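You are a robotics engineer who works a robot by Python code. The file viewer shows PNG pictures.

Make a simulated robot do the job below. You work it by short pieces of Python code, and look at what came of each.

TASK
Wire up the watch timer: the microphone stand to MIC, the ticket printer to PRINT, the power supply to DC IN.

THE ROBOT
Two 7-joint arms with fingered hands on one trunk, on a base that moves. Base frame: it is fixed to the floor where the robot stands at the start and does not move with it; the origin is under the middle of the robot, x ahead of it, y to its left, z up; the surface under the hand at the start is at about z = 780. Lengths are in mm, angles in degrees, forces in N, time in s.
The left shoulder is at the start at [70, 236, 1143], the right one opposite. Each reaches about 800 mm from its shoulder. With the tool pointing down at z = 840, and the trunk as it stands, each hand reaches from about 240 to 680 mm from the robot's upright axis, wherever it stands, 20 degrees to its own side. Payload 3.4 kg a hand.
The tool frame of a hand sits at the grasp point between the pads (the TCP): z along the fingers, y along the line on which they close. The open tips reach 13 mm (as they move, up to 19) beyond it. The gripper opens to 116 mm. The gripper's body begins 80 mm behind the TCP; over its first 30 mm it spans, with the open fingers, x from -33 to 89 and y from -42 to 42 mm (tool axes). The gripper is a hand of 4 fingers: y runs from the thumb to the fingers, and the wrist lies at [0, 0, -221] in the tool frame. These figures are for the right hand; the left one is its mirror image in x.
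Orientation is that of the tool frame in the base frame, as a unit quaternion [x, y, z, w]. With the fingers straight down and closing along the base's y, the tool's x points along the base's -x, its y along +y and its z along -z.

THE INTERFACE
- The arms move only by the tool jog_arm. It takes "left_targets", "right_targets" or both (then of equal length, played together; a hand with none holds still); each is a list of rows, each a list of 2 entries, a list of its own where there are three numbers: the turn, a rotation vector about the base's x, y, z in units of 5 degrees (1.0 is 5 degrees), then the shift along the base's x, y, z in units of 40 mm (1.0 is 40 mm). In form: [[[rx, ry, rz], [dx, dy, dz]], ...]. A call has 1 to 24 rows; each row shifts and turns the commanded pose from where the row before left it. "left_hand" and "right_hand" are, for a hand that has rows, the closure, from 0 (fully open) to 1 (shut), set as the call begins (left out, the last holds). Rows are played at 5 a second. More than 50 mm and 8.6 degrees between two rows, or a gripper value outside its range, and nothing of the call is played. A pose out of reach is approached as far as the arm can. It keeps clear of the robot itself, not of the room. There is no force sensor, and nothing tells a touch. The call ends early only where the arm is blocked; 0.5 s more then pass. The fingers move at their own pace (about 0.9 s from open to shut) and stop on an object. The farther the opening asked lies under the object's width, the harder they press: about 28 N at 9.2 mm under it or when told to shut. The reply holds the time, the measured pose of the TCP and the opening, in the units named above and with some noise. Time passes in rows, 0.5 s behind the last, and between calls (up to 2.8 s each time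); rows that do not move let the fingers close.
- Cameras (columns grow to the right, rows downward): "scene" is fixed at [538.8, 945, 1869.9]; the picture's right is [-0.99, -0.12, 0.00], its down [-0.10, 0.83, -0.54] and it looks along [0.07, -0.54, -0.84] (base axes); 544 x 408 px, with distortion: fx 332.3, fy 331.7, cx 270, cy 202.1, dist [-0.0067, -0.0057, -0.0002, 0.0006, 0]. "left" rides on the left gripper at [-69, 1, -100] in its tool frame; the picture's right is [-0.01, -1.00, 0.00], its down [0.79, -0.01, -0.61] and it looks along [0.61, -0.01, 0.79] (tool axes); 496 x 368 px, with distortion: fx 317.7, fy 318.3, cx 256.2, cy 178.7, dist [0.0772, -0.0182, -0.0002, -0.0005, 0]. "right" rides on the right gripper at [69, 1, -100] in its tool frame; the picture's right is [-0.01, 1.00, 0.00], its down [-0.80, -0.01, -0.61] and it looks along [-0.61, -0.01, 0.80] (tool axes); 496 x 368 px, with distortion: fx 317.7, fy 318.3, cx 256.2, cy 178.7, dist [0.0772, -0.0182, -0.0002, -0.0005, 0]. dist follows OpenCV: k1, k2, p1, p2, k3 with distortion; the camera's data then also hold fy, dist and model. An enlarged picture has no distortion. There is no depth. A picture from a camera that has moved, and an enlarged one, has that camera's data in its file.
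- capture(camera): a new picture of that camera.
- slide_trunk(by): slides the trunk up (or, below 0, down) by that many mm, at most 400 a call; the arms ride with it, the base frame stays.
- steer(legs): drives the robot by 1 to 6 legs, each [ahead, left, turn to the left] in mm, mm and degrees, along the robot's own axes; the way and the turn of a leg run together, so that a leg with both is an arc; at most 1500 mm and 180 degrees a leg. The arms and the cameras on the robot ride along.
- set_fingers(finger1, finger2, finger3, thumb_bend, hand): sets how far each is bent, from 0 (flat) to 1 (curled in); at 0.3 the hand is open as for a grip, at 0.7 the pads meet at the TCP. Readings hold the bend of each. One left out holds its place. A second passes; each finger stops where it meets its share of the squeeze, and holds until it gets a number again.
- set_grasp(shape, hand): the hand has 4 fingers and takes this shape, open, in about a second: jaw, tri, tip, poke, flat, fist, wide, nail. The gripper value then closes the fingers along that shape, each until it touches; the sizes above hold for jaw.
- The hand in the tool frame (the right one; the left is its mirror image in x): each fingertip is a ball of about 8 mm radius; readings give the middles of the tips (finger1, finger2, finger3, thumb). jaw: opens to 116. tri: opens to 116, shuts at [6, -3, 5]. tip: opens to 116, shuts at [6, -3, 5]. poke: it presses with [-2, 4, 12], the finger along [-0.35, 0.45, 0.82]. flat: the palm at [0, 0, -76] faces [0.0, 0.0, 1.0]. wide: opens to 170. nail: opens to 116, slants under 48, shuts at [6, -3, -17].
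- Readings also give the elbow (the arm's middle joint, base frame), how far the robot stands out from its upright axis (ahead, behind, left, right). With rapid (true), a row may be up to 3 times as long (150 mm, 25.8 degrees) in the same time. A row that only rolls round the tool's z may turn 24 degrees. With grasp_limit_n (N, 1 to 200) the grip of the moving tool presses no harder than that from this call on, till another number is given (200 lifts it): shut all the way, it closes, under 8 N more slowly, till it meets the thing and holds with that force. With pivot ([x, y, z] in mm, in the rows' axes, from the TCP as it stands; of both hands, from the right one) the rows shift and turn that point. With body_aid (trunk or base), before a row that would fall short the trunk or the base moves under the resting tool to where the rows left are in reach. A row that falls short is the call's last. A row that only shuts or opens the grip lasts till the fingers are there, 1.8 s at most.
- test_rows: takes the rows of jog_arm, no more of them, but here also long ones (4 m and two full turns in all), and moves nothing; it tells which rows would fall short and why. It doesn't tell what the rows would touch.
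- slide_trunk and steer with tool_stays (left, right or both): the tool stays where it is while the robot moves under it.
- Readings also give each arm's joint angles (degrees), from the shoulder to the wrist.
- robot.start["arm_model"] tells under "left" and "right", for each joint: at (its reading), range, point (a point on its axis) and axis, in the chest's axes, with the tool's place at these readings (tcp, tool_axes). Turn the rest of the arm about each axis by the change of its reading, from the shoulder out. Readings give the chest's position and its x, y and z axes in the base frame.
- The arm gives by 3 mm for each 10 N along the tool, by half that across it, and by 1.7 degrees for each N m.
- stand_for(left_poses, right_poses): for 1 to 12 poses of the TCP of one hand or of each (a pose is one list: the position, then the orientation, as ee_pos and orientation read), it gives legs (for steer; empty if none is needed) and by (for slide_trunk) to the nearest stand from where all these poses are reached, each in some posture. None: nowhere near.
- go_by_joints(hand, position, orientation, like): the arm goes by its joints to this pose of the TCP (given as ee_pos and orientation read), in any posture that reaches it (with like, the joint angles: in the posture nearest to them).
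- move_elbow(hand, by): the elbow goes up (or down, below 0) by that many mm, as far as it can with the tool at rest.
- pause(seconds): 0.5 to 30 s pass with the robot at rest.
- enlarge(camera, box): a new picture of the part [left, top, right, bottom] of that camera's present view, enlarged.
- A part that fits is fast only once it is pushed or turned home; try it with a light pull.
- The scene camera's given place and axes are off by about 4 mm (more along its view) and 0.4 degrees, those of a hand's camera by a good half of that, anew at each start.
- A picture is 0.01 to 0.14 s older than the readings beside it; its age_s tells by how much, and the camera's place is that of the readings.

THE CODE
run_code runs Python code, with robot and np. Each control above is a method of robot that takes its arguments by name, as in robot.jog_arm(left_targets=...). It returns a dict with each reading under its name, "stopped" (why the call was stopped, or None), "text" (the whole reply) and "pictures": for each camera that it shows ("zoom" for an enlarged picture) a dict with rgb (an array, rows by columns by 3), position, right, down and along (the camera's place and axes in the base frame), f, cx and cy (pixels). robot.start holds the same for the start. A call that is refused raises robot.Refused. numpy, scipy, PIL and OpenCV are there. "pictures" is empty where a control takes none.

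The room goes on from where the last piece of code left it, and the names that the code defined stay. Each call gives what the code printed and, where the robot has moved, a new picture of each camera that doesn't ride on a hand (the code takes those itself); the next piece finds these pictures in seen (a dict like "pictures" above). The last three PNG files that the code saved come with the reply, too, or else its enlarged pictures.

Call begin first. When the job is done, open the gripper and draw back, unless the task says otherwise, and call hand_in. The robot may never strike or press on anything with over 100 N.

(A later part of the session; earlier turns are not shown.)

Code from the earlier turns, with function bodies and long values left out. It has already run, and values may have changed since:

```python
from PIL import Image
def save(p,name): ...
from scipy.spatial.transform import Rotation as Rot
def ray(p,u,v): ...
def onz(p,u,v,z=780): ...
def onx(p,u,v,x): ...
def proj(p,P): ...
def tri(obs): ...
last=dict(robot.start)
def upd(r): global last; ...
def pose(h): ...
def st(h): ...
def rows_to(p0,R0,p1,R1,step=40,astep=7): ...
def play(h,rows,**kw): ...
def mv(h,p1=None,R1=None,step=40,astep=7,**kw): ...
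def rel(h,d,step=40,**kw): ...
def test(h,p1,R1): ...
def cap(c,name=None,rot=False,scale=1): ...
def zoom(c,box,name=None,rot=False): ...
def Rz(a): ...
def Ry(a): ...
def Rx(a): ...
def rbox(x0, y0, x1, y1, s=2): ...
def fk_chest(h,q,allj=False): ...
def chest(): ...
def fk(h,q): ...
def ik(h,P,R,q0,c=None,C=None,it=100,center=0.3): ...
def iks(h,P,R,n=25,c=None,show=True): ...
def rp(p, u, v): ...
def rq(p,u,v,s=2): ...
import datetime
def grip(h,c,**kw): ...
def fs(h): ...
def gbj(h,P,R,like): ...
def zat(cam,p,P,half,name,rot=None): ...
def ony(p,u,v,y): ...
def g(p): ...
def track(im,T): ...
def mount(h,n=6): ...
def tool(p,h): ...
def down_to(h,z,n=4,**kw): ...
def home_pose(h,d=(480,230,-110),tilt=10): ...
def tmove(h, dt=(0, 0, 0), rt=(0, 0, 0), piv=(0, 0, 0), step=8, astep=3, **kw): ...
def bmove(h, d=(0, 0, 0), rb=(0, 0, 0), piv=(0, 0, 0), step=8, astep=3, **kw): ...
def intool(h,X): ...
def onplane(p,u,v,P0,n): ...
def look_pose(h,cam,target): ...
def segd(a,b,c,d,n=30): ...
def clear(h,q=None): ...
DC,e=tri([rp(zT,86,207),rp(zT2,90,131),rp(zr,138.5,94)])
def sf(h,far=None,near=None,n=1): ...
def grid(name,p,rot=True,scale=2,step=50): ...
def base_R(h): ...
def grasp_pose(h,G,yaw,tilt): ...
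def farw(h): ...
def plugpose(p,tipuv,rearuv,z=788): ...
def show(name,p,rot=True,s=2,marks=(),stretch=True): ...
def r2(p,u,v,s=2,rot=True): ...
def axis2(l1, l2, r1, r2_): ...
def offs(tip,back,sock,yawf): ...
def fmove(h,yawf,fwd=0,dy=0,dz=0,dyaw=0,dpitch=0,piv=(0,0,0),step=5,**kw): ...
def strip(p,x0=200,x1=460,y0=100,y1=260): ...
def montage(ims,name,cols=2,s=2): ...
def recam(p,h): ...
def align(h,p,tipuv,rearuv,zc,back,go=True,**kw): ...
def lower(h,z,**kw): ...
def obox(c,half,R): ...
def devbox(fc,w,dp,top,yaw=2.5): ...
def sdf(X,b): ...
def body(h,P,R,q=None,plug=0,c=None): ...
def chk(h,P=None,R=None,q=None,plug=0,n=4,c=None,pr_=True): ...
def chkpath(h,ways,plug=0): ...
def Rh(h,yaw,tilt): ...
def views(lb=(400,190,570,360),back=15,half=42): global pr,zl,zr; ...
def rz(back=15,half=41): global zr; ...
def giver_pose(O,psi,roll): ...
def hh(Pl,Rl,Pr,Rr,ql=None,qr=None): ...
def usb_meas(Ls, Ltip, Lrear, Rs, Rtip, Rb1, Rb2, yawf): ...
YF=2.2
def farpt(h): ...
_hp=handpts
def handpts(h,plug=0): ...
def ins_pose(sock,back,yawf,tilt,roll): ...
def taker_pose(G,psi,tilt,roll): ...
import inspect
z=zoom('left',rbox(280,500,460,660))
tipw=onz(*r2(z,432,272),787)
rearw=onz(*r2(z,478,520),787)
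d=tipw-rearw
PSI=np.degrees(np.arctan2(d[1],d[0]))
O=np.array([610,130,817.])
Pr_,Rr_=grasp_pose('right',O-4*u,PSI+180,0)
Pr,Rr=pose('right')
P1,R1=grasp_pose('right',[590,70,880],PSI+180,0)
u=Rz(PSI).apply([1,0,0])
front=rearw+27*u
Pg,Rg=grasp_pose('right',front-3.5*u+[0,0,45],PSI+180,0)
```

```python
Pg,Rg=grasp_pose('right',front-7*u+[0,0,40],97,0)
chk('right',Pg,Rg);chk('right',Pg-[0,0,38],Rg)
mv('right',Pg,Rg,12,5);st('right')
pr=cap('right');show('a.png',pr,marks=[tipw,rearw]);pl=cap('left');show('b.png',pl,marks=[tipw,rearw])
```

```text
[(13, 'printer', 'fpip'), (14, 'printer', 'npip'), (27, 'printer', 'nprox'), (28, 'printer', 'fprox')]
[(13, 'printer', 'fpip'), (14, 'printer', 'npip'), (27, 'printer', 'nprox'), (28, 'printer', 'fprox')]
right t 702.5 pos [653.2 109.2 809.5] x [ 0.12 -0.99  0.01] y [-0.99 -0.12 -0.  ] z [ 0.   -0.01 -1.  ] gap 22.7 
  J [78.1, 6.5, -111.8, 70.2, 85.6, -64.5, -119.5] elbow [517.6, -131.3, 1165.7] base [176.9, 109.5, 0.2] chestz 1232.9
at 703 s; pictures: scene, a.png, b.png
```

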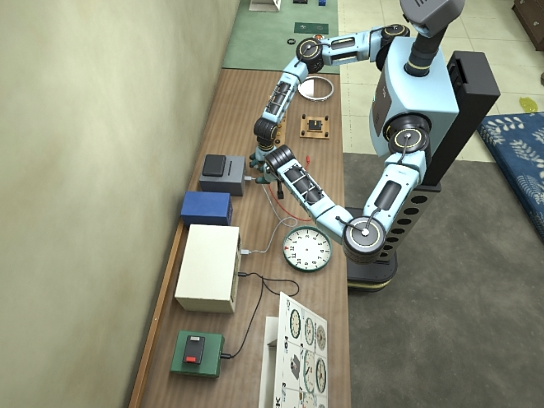

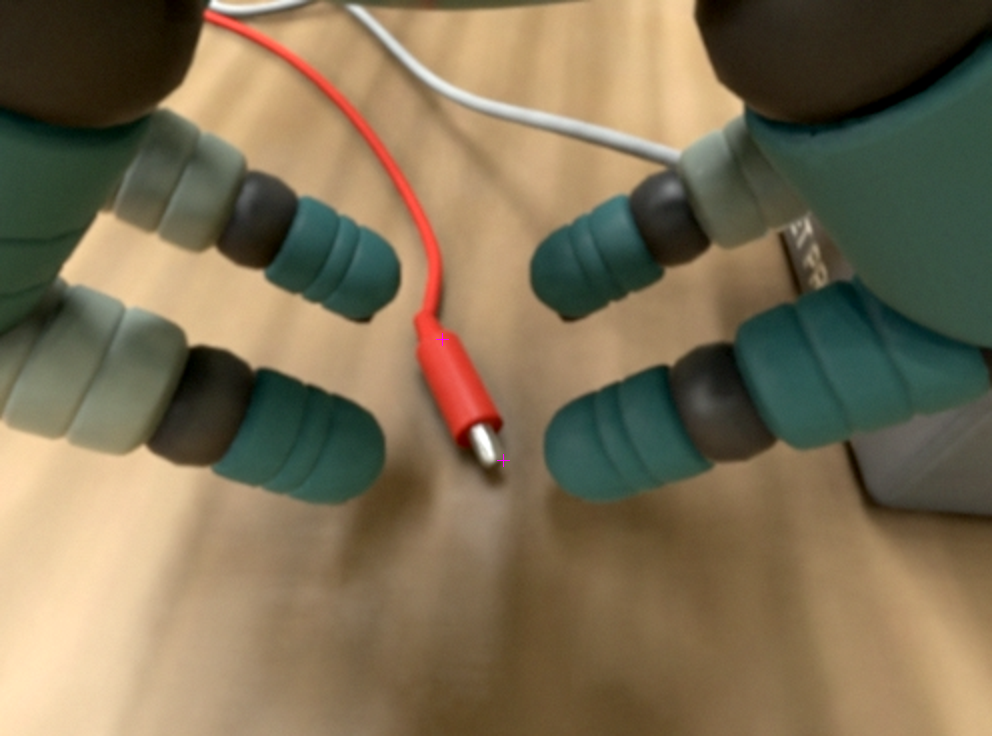

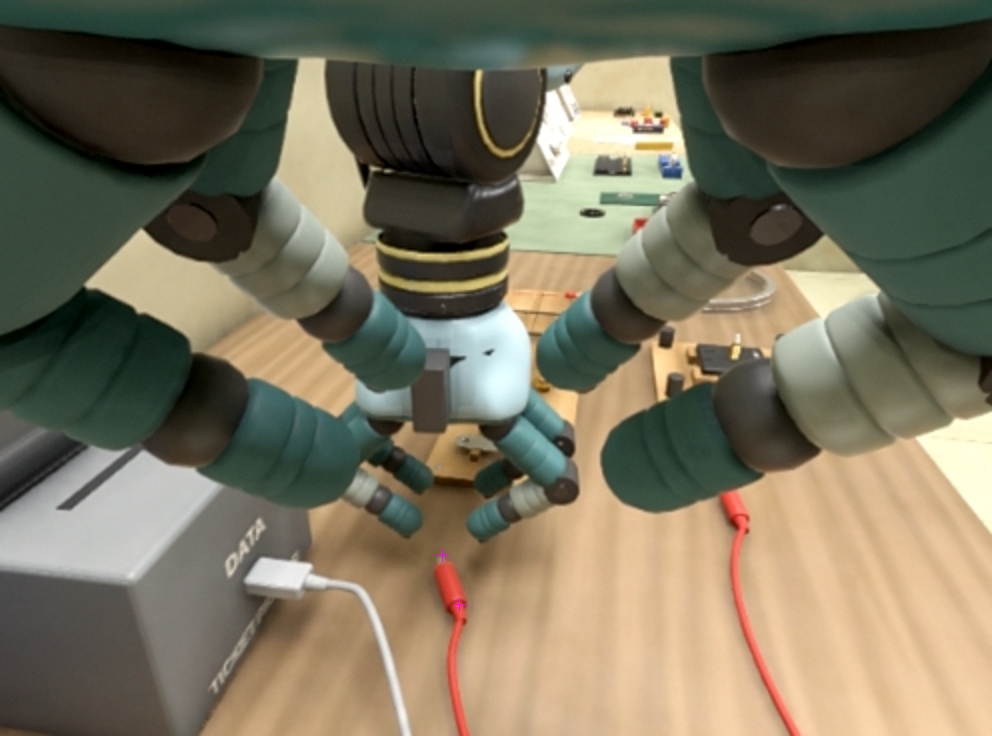

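```python
q=recam(pr,'right');f_=onz(*r2(q,478,431),787);b_=onz(*r2(q,433,347),787);print(f_,b_,np.linalg.norm(f_-b_))
u=(f_-b_)/np.linalg.norm(f_-b_);G=f_-8*u;e=G-farw('right');print(e)
rel('right',[e[0],e[1],-22],step=8)
pr=cap('right');show('a.png',pr,marks=[farw('right')*[1,1,0]+[0,0,787]]);pl=cap('left');zl=zat('left',pl,G+[0,0,15],70,None);show('b.png',zl);print(farw('right'))
```

```text
[654.17 118.56 787.  ] [640.15 141.94 787.  ] 27.26414107707273
[ -0.86  -2.77 -39.86]
[650.57 123.58 804.36]
at 704 s; pictures: scene, a.png, b.png
```

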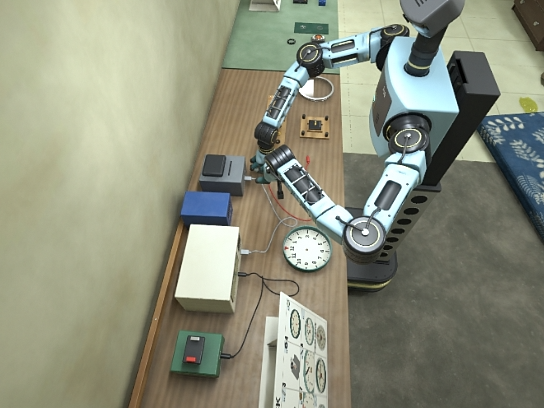

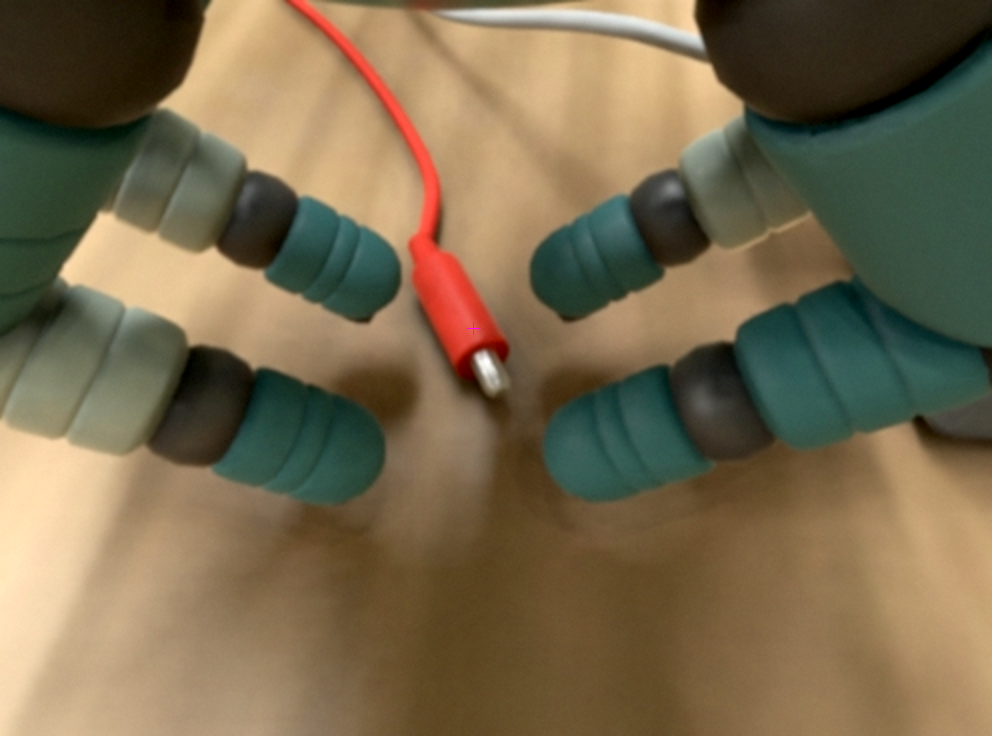

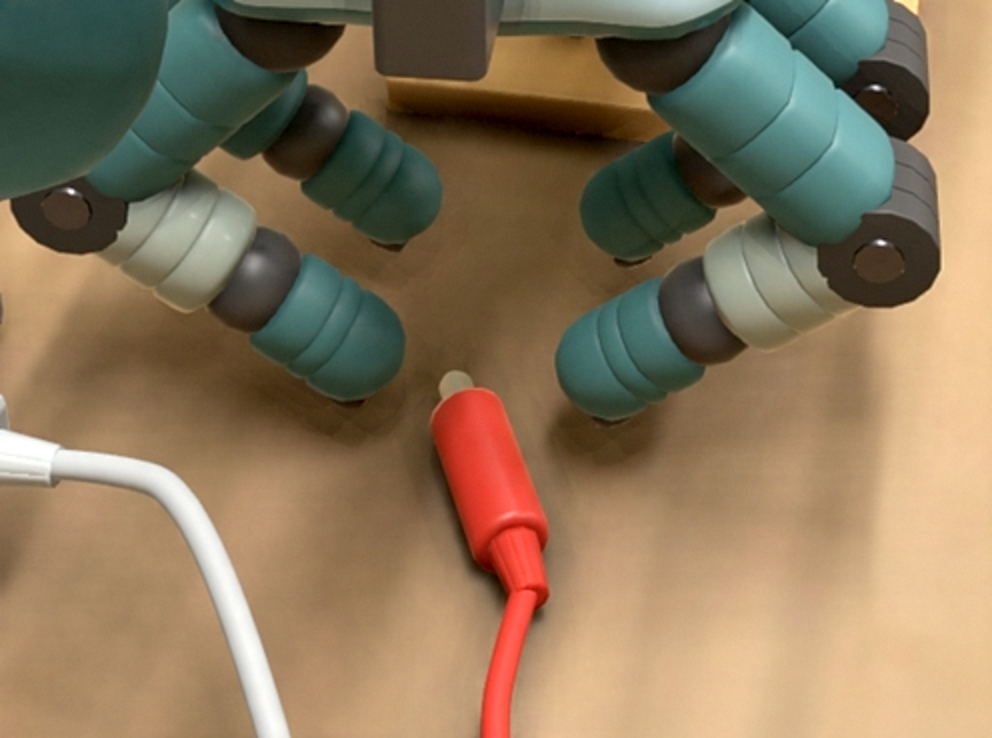

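```python
rel('right',[0,1.8,0],step=3)
lower('right',790.0);fs('right')
grip('right',1.0,grasp_limit_n=6);fs('right');st('right')
pr=cap('right');show('a.png',pr);zl=zat('left',pl,G+[0,0,15],70,None);show('b.png',zl);print(farw('right'))
```

```text
far [650.17 123.84 790.01]
right nail gap 22.7 bend [0.67, 0.67, 0.67, 0.48] tips [[18.7, 20.7, -17.6], [-18.7, 19.9, -17.1], [-18.6, -18.3, -17.0], [18.9, -18.0, -16.9]]
right nail gap 2.1 bend [0.75, 0.72, 0.72, 0.54] tips [[19.1, 7.8, -17.2], [-18.1, 14.0, -17.5], [-19.2, -12.9, -16.7], [19.0, -7.0, -19.0]]
right t 707.8 pos [652.9 104.7 772.6] x [ 0.12 -0.99  0.  ] y [-0.99 -0.12 -0.  ] z [ 0. -0. -1.] gap 2.1 
  J [74.5, 4.2, -114.5, 64.6, 85.4, -60.6, -121.5] elbow [510.7, -121.6, 1147.7] base [176.9, 109.5, 0.2] chestz 1230.0
[650.57 123.64 790.01]
at 708 s; pictures: scene, a.png, b.png
```

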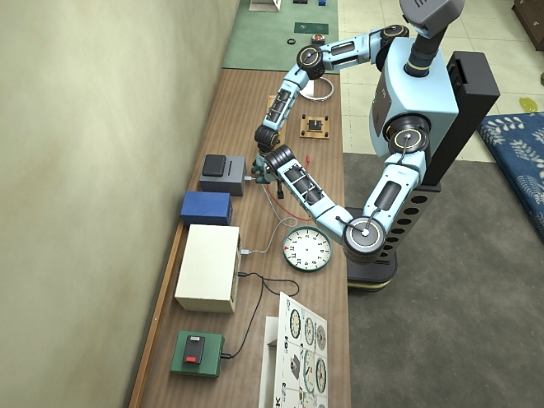

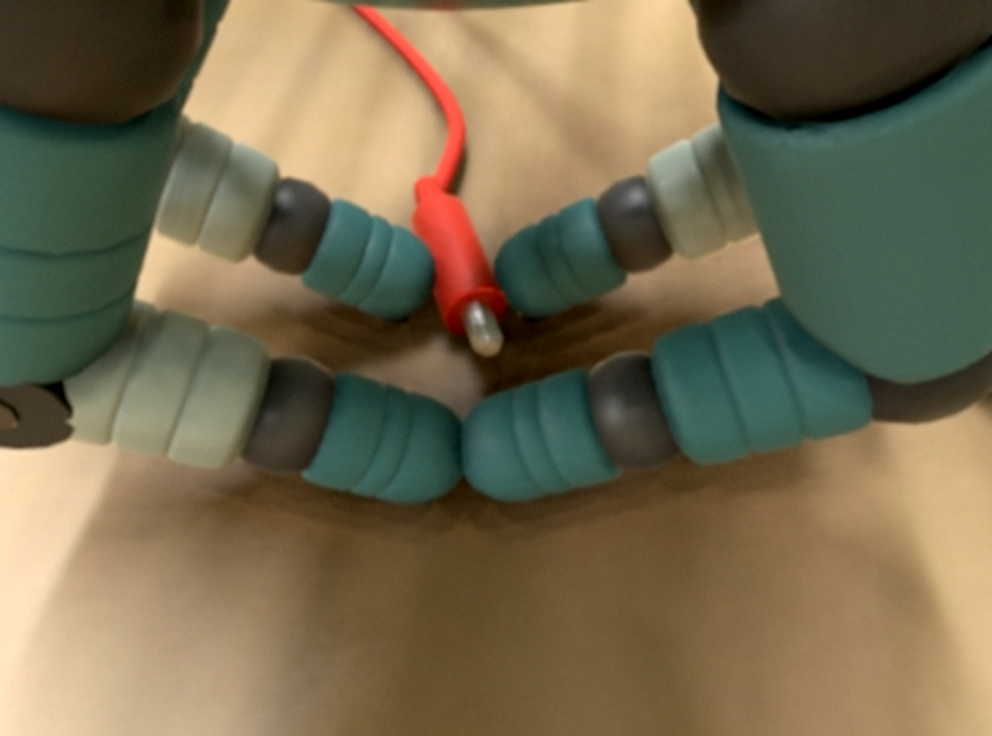

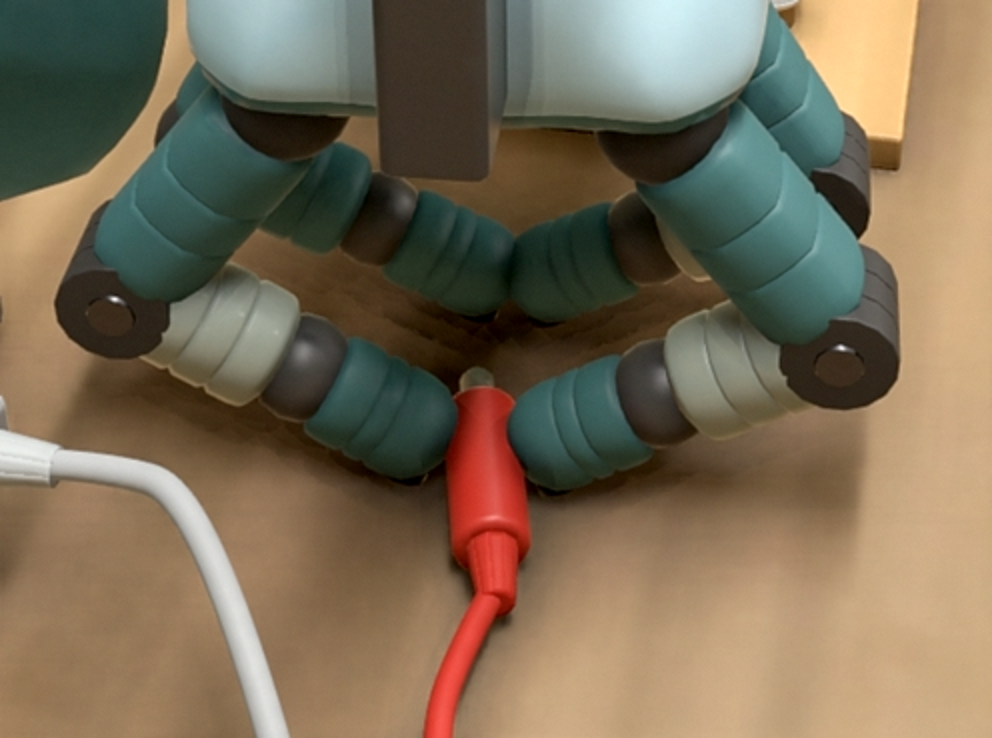

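```python
rel('right',[0,0,4],step=3)
rel('right',[-55,0,0],step=8)
lower('right',790.3)
grip('right',0.82);fs('right')
rel('right',[0,0,6],step=4)
pr=cap('right');show('a.png',pr);pl=cap('left');show('b.png',pl);print(farw('right'))
```

```text
far [594.67 124.74 790.31]
right nail gap 21.5 bend [0.68, 0.68, 0.68, 0.48] tips [[18.4, 17.4, -16.5], [-19.4, 19.0, -16.9], [-19.0, -18.3, -17.6], [19.1, -19.0, -18.3]]
[595.42 124.74 795.11]
at 713 s; pictures: scene, a.png, b.png
```

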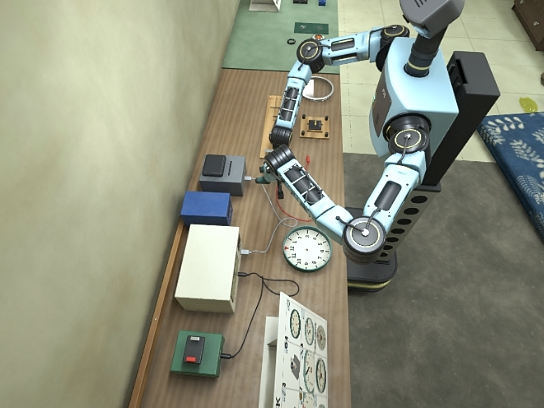

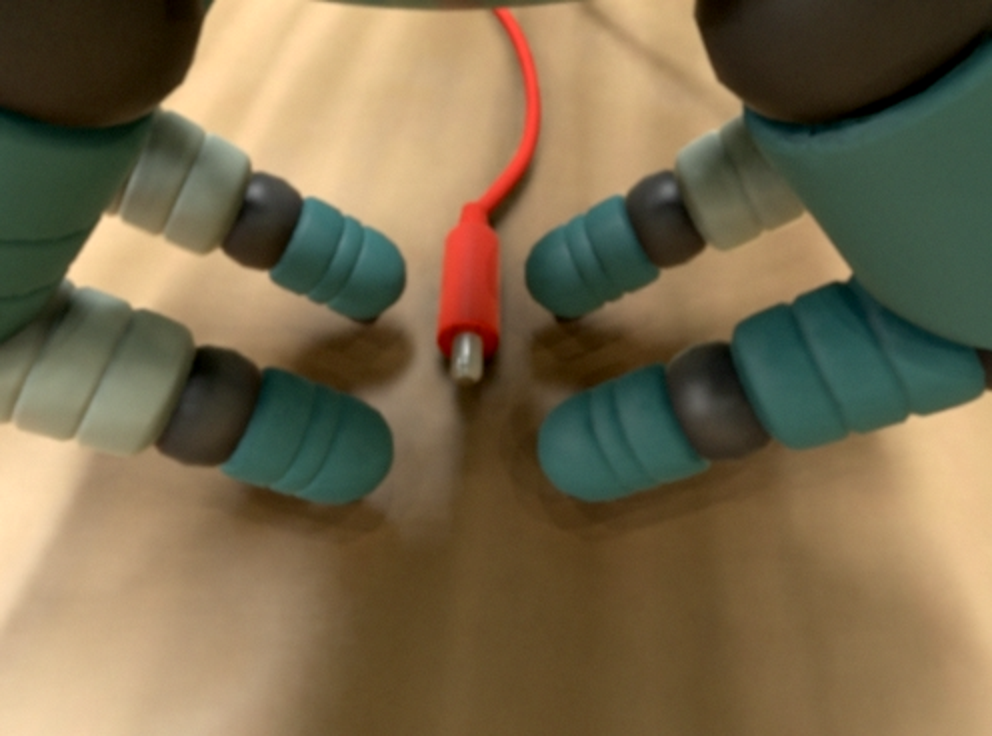

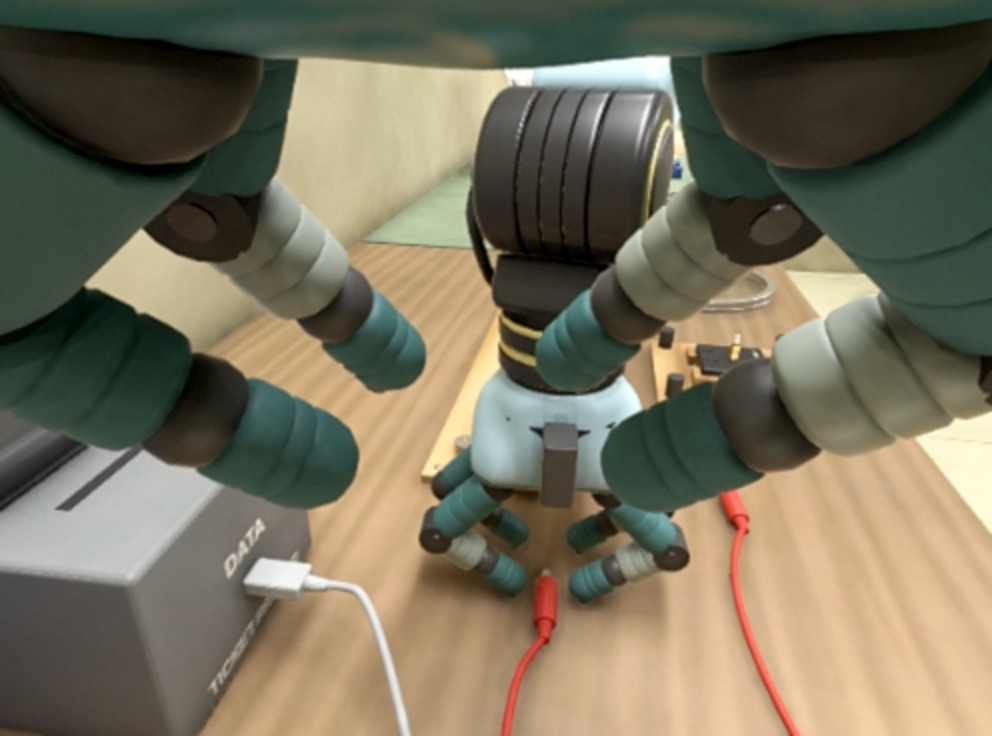

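```python
q=recam(pr,'right');f_=onz(*r2(q,468.5,342),787);b_=onz(*r2(q,473,234),787);print(f_,b_,np.linalg.norm(f_-b_))
u=(f_-b_)/np.linalg.norm(f_-b_);PSI=np.degrees(np.arctan2(u[1],u[0]));G=f_-3.8*u;e=G-farw('right');print(PSI,e)
rel('right',[e[0],e[1],0],step=3)
lower('right',789.0);fs('right')
grip('right',1.0,grasp_limit_n=6);fs('right');st('right')
Pl_,Rl_=taker_pose(f_-45*u+[0,0,28],PSI,29,12)
test('left',Pl_,Rl_);Pl0,Rl0=pose('left')
for t in np.linspace(0,1,5):
    hh(Pl0*(1-t)+Pl_*t,Rot.from_rotvec((Rl_*Rl0.inv()).as_rotvec()*t)*Rl0,*pose('right'))
chkpath('left',[(Pl0,Rl0),(Pl_,Rl_)])
pr=cap('right');show('a.png',pr)
```

```text
[596.92 114.54 787.  ] [594.29 144.88 787.  ] 30.45493539049173
-85.05285237694287 [ 1.17 -6.42 -8.11]
far [597.04 117.36 790.59]
right nail gap 21.6 bend [0.68, 0.67, 0.68, 0.48] tips [[18.6, 18.9, -16.6], [-19.4, 19.0, -16.9], [-19.0, -18.3, -17.6], [19.1, -19.0, -18.3]]
right nail gap 0.8 bend [0.76, 0.73, 0.73, 0.54] tips [[19.0, 6.5, -19.4], [-19.4, 10.6, -17.1], [-19.1, -11.4, -16.9], [18.4, -5.5, -19.5]]
right t 717.6 pos [599.3  98.3 773.2] x [ 0.12 -0.99  0.01] y [-0.99 -0.12 -0.  ] z [ 0.   -0.01 -1.  ] gap 0.8 
  J [76.1, 9.6, -117.3, 80.9, 78.9, -59.4, -108.7] elbow [511.2, -147.5, 1154.1] base [176.9, 109.5, 0.2] chestz 1234.7
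every row is in reach
left fingertips at the last pose, as now bent (base frame): [[564.0, 198.0, 807.0], [574.0, 157.0, 812.0], [613.0, 160.0, 819.0], [616.0, 203.0, 819.0]]
[(88.3, 'ftip', 'wrist'), (92.9, 'fdip', 'wrist'), (102.9, 'fpip', 'wrist'), (103.7, 'ftip', 'flange'), (112.0, 'fdip', 'flange')]
[(74.0, 'ftip', 'wrist'), (75.3, 'fdip', 'wrist'), (76.8, 'ftip', 'flange'), (77.5, 'ftip', 'box'), (80.7, 'fpip', 'wrist')]
[(45.4, 'ftip', 'box'), (53.3, 'fdip', 'box'), (59.5, 'ftip', 'flange'), (65.1, 'ftip', 'palm'), (65.3, 'fdip', 'flange')]
[(30.4, 'ftip', 'box'), (34.8, 'fdip', 'box'), (41.9, 'ftip', 'palm'), (45.3, 'ftip', 'fbase'), (47.6, 'fdip', 'palm')]
[(28.0, 'fdip', 'fbase'), (28.7, 'fdip', 'palm'), (29.4, 'ftip', 'ftip'), (29.6, 'ftip', 'fdip'), (29.7, 'fdip', 'fprox')]
[592. 178. 810.] [(64, 'clock', 'cam'), (68, 'printer', 'npip'), (83, 'printer', 'fpip'), (86, 'printer', 'ndip')]
at 718 s; pictures: scene, a.png
```

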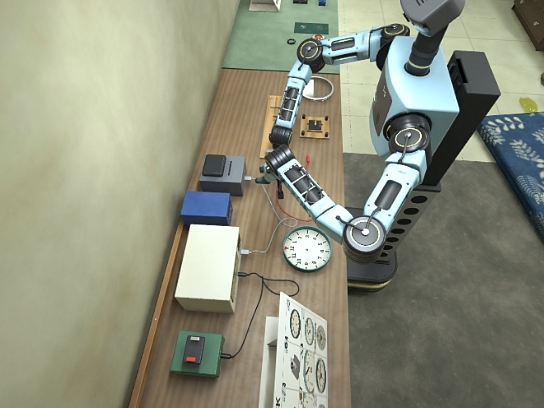

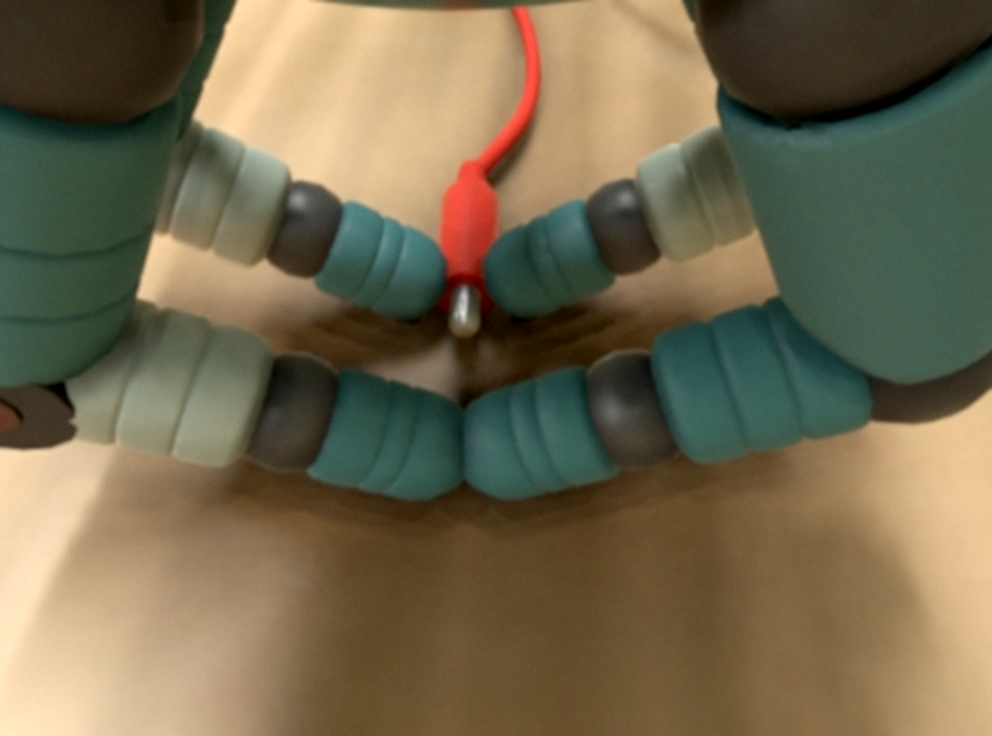

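```python
grip('right',0.82)
rel('right',[0,0,2],step=3)
rel('right',list(-4.6*u),step=3)
pr=cap('right');z=zoom('right',rbox(360,140,580,380));show('b.png',z)
lower('right',790.3)
grip('right',1.0,grasp_limit_n=6);fs('right');st('right')
pr=cap('right');z=zoom('right',rbox(360,140,580,380));show('a.png',z)
```

```text
far [594.57 121.58 789.56]
right nail gap 2.3 bend [0.76, 0.73, 0.73, 0.53] tips [[19.4, 6.2, -19.1], [-18.7, 10.6, -18.2], [-18.4, -11.0, -17.5], [18.7, -7.5, -19.9]]
right t 722.9 pos [596.9 102.5 772.4] x [ 0.12 -0.99  0.01] y [-0.99 -0.12 -0.  ] z [ 0.   -0.01 -1.  ] gap 2.3 
  J [75.8, 8.8, -117.1, 80.4, 78.8, -59.6, -108.4] elbow [513.9, -142.8, 1154.3] base [176.9, 109.5, 0.2] chestz 1234.7
at 723 s; pictures: scene, b.png, a.png
```

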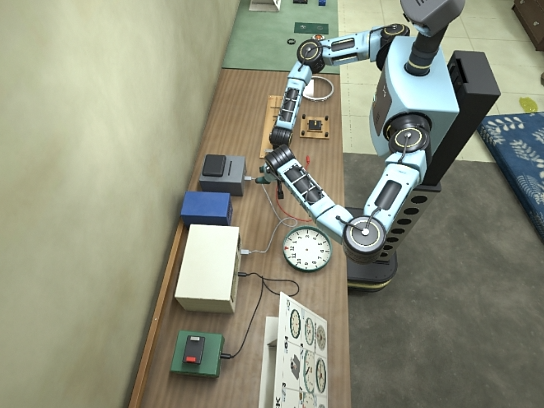

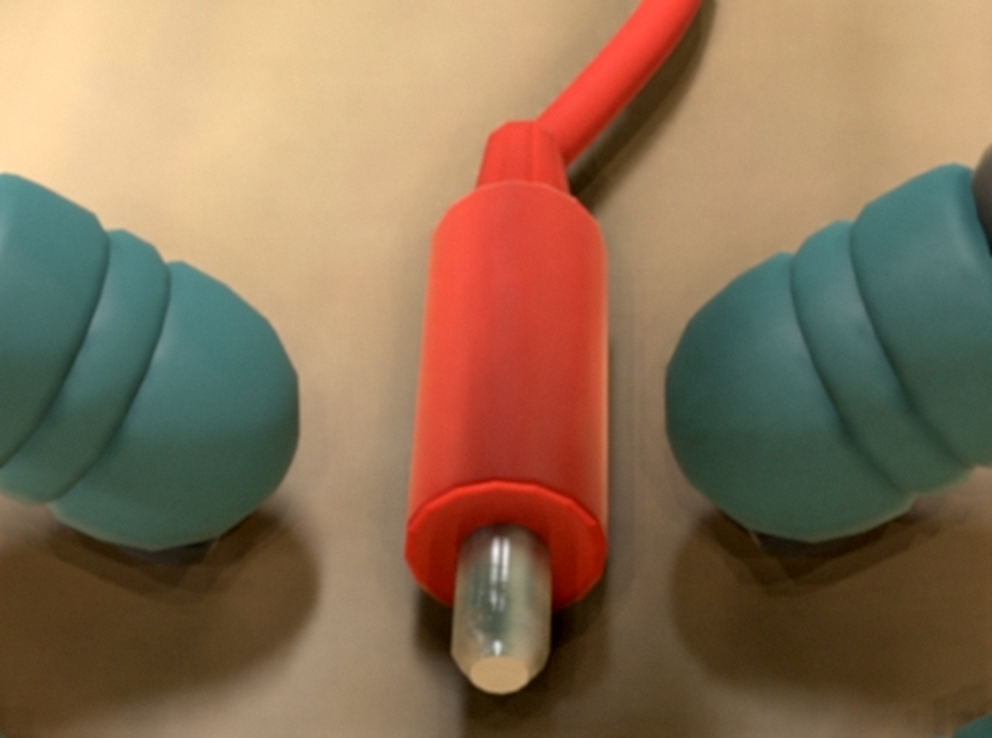

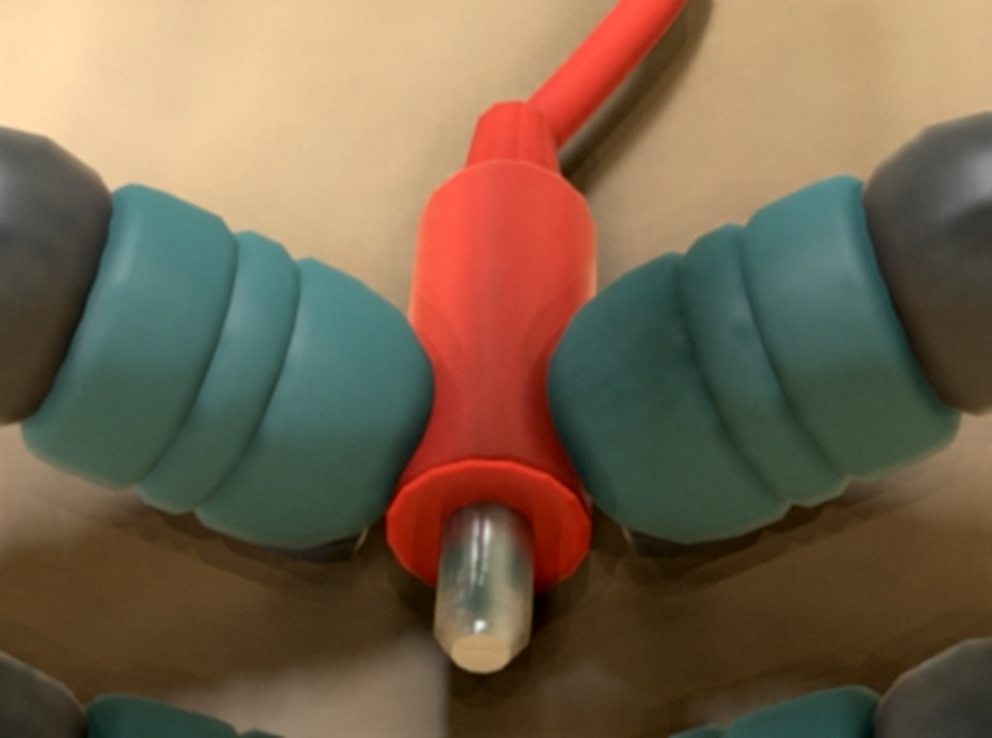

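```python
grip('right',0.82)
rel('right',[0,0,2],step=3)
rel('right',list(3.8*u),step=3)
mv('left',Pl_,Rl_,20,5);st('left');fs('left')
pr=cap('right');z=zoom('right',rbox(300,20,640,380));show('b.png',z)
pl=cap('left');show('a.png',pl)
```

```text
left t 727.6 pos [591.5 175.5 811.4] x [-0.02 -0.88  0.47] y [-0.97 -0.09 -0.21] z [ 0.23 -0.46 -0.86] gap 39.8 
  J [47.3, 48.6, -85.4, 110.3, 52.3, -43.6, -112.0] elbow [400.6, 528.6, 1096.6] base [176.9, 109.5, 0.2] chestz 1234.9
left fingers gap 39.8 bend [0.59, 0.62, 0.62, 0.48] tips [[-18.8, 26.4, -13.9], [19.5, 19.4, 3.3], [18.9, -20.6, 4.5], [-18.9, -26.4, -14.3]]
at 728 s; pictures: scene, b.png, a.png
```

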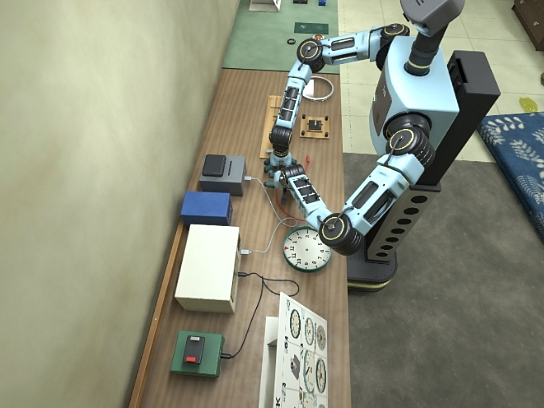

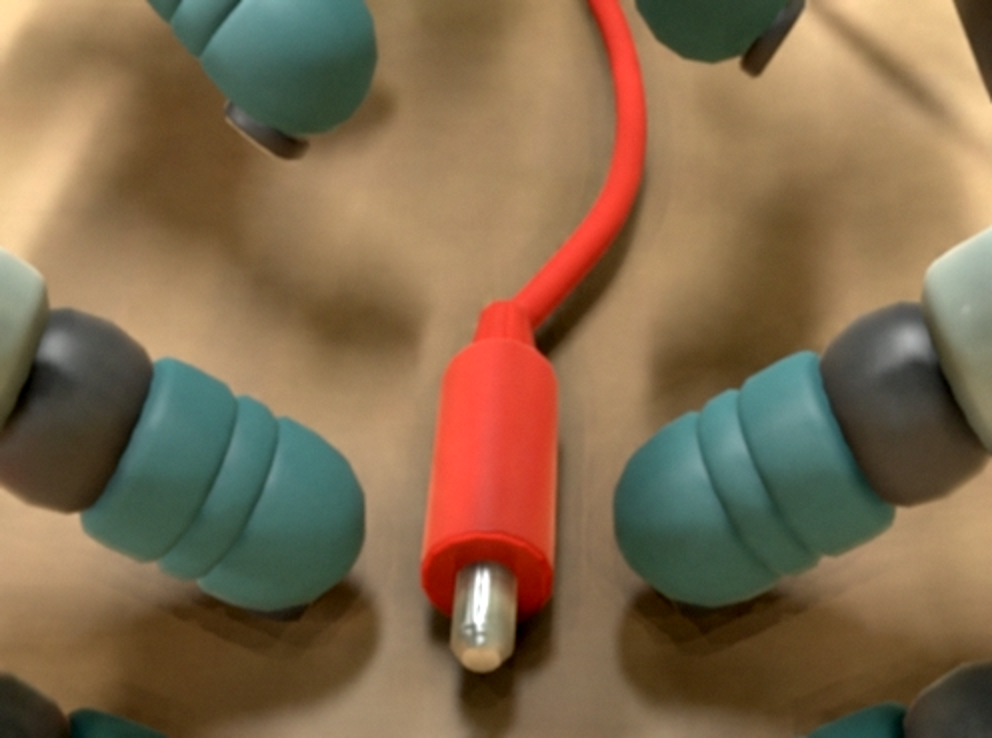

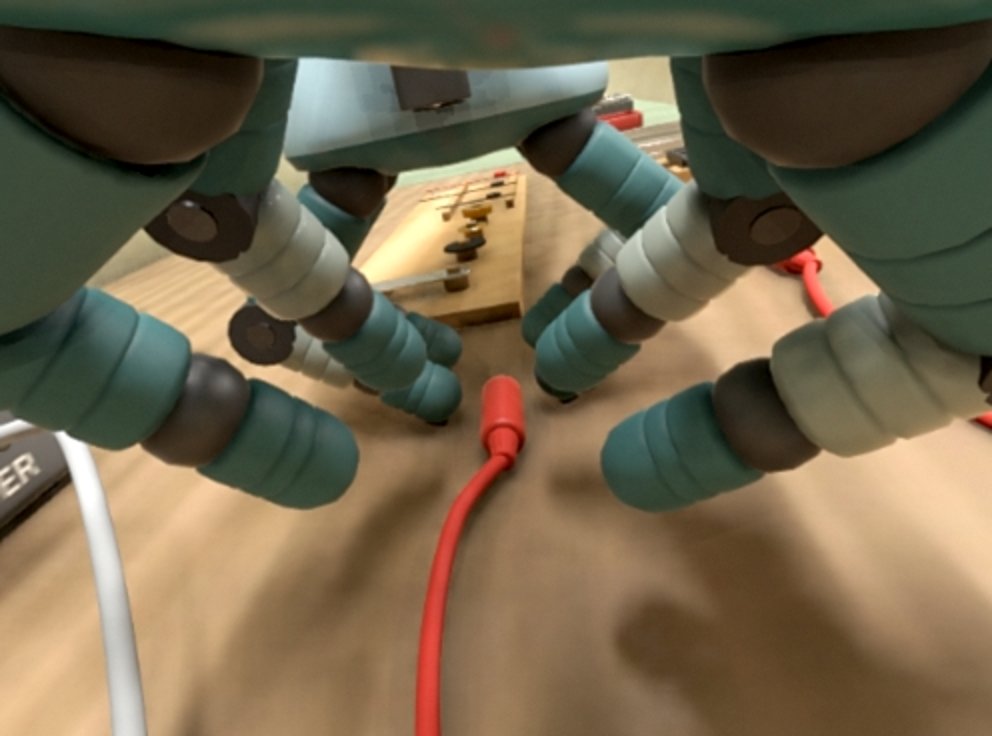

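```python
Pl2,Rl2=taker_pose(f_-24*u+[0,0,20.5],PSI,29,12)
hh(Pl2,Rl2,*pose('right'));Pr,Rr=pose('right');hh(Pl2,Rl2,Pr+[0,0,18],Rr)
mv('left',Pl2,Rl2,6,3,grasp_limit_n=8);print(farw('left'),farw('right'))
rel('right',list(-0.6*u),step=3)
lower('right',790.2)
grip('right',1.0,grasp_limit_n=5);fs('right')
rel('right',[0,0,20],step=7);fs('right');print(farw('left'),farw('right'))
zl=zoom('left',rbox(340,250,630,465));zr=zoom('right',rbox(310,110,630,350));show('a.png',zl);show('b.png',zr)
```

```text
[(6.4, 'ftip', 'ftip'), (8.5, 'fdip', 'fprox'), (8.8, 'ftip', 'fdip'), (10.7, 'fpip', 'palm'), (11.2, 'fdip', 'fbase')]
[(1.6, 'ftip', 'ftip'), (8.8, 'fdip', 'fdip'), (8.9, 'ftip', 'fdip'), (10.7, 'box', 'box'), (13.4, 'fpip', 'fprox')]
[595.53 139.37 805.94] [594.96 118.36 790.49]
far [594.86 118.46 790.59]
right nail gap 1.0 bend [0.76, 0.74, 0.74, 0.54] tips [[19.5, 6.9, -19.1], [-18.9, 10.3, -16.7], [-18.4, -10.1, -17.1], [18.3, -5.6, -19.1]]
right nail gap 0.2 bend [0.76, 0.76, 0.76, 0.54] tips [[19.0, 6.5, -17.7], [-19.4, 7.6, -18.8], [-18.6, -7.5, -19.3], [18.9, -6.0, -17.7]]
[595.43 139.47 806.04] [597.19 118.86 811.09]
at 732 s; pictures: scene, a.png, b.png
```

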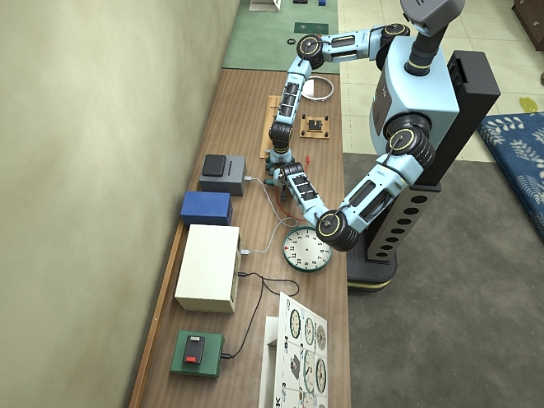

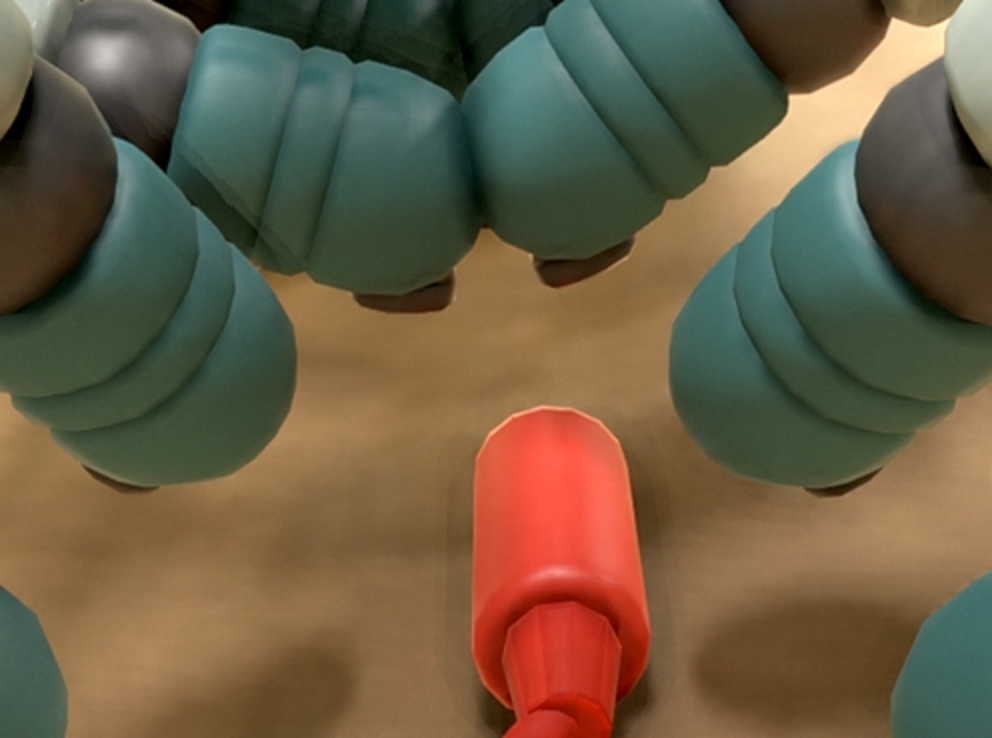

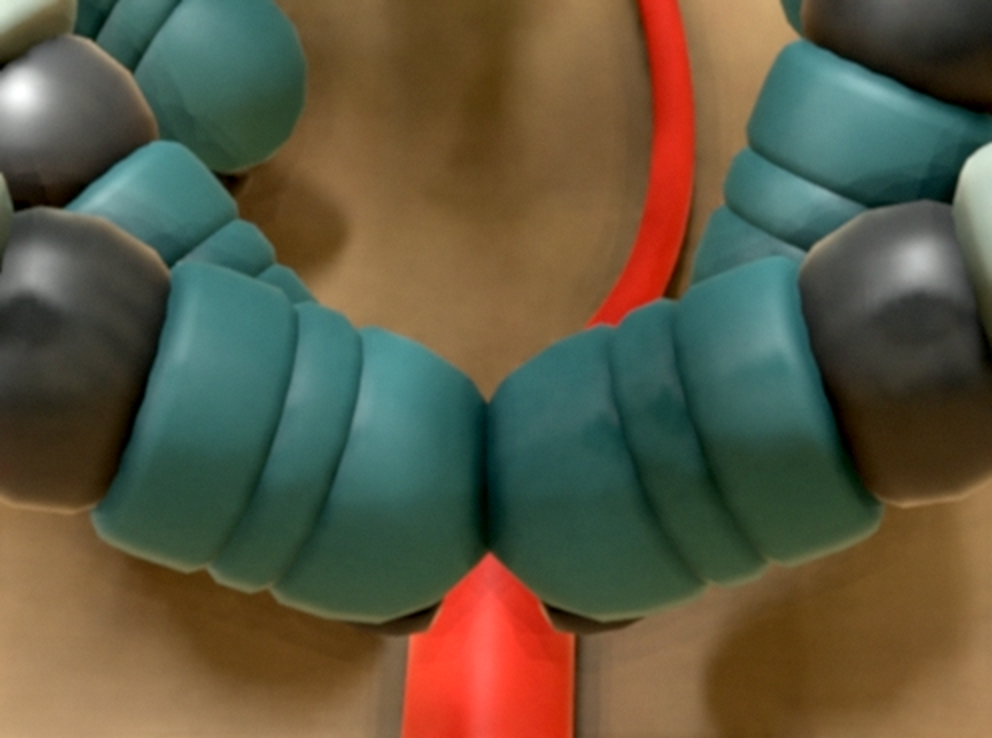

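```python
grip('right',0.82)
lower('right',792.5)
zl=zoom('left',rbox(340,280,630,495));zr=zoom('right',rbox(310,140,630,380));show('a.png',zl);show('b.png',zr)
```

```text
far [594.35 119.37 793.09]
at 735 s; pictures: scene, a.png, b.png
```

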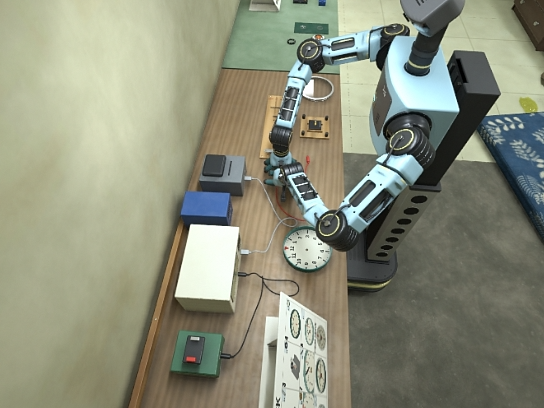

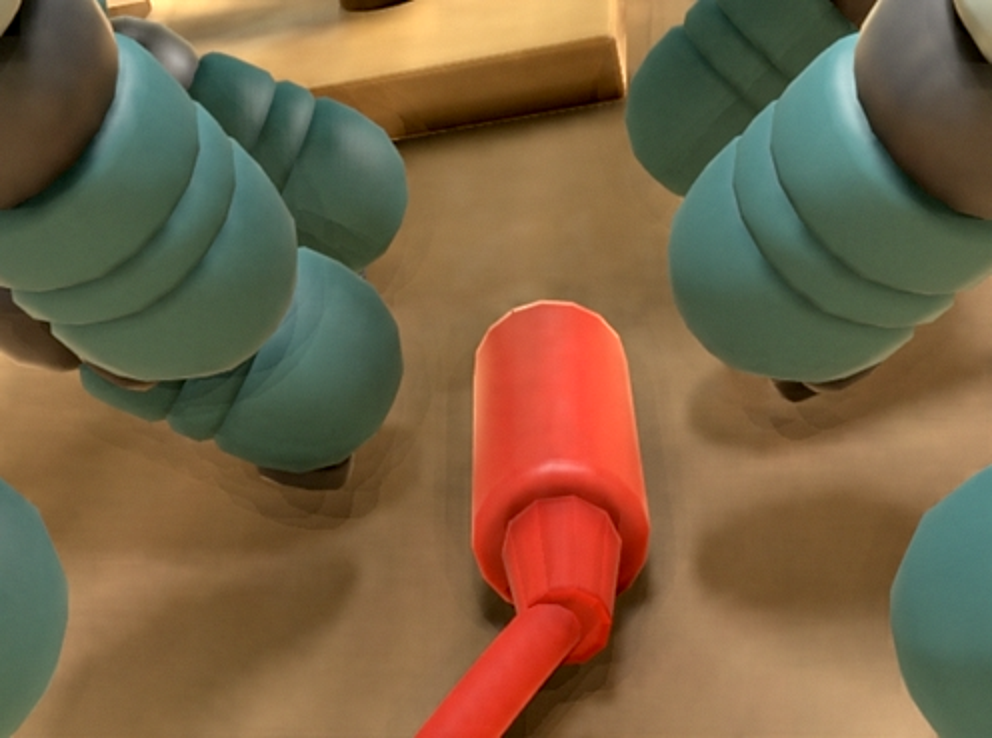

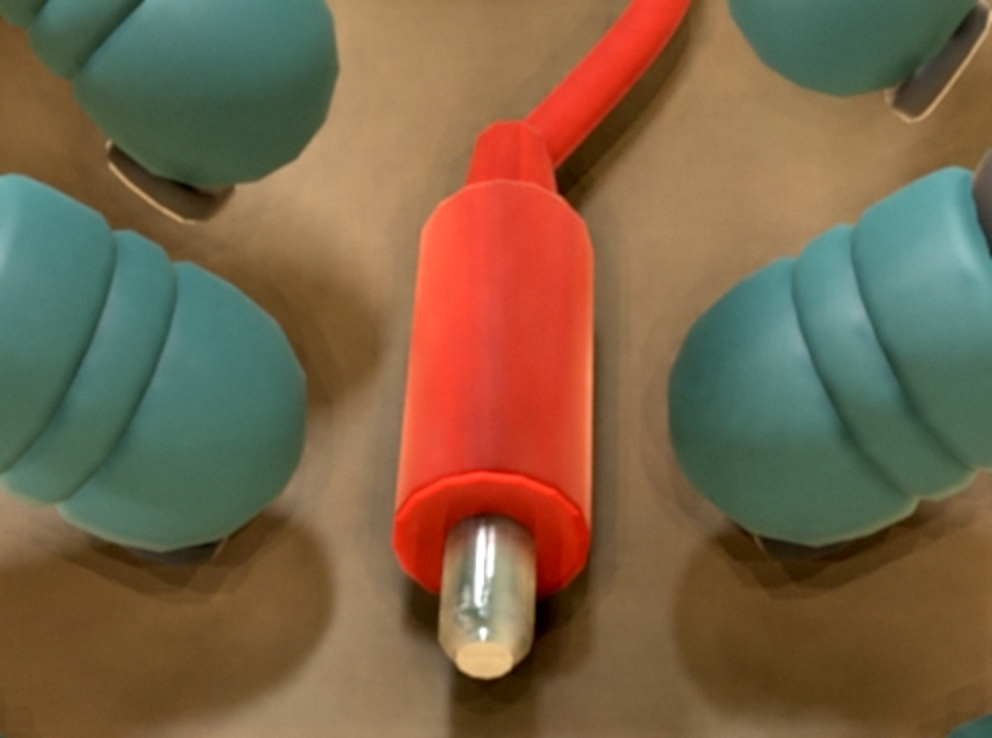

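```python
ims=[]
for k,dz in enumerate([-3,-1.2,-1.0,-1.0]):
    rel('right',[0,0,dz],step=3);print(farw('right'),[t[2] for t in last['right_fingertips']])
    z=zoom('left',rbox(380,330,520,435));a=np.asarray(z['rgb'])[::-1,::-1];ims.append(a)
Image.fromarray(np.vstack([np.hstack(ims[:2]),np.hstack(ims[2:])]).astype(np.uint8)).save('a.png')
```

```text
[596.17 118.84 790.71] [-17.1, -17.2, -17.4, -16.3]
[596.27 119.04 790.61] [-17.1, -17.2, -17.4, -16.3]
[596.57 120.24 788.71] [-17.1, -17.8, -17.4, -16.3]
[596.47 120.24 788.61] [-18.0, -17.8, -17.7, -16.3]
at 736 s; pictures: scene, a.png
```

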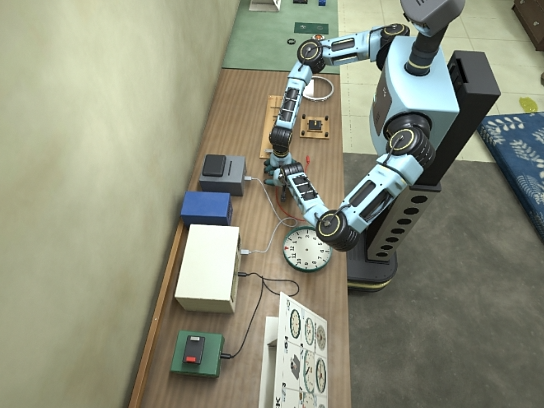

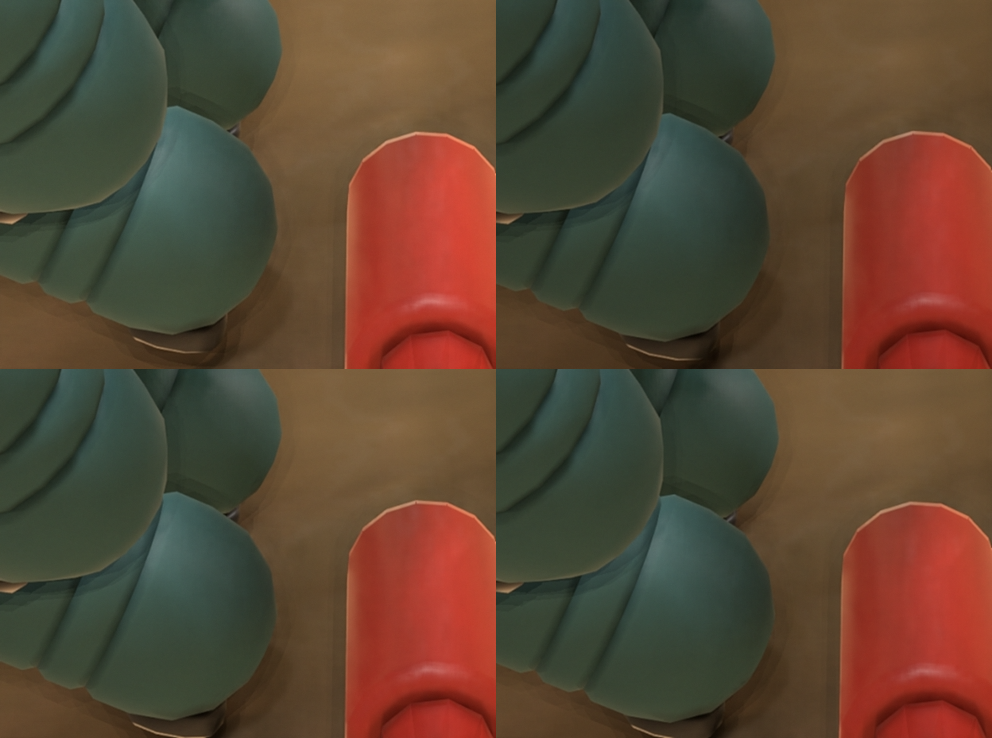

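```python
grip('right',1.0,grasp_limit_n=3.5);fs('right')
rel('right',[0,0,20],step=7);fs('right');print(farw('left'),farw('right'),last['time_s'])
zl=zoom('left',rbox(340,250,630,465));zr=zoom('right',rbox(310,110,630,350));show('a.png',zl);show('b.png',zr)
```

```text
right nail gap 3.1 bend [0.74, 0.73, 0.73, 0.52] tips [[18.7, 8.9, -17.2], [-19.0, 12.0, -17.2], [-19.1, -12.6, -17.2], [19.0, -8.6, -16.6]]
right nail gap 1.5 bend [0.76, 0.73, 0.73, 0.54] tips [[19.0, 7.1, -17.8], [-19.0, 12.0, -17.2], [-19.1, -12.6, -17.2], [18.7, -7.0, -17.7]]
[595.72 139.18 806.89] [596.12 118.39 806.96] 738.0
at 738 s; pictures: scene, a.png, b.png
```

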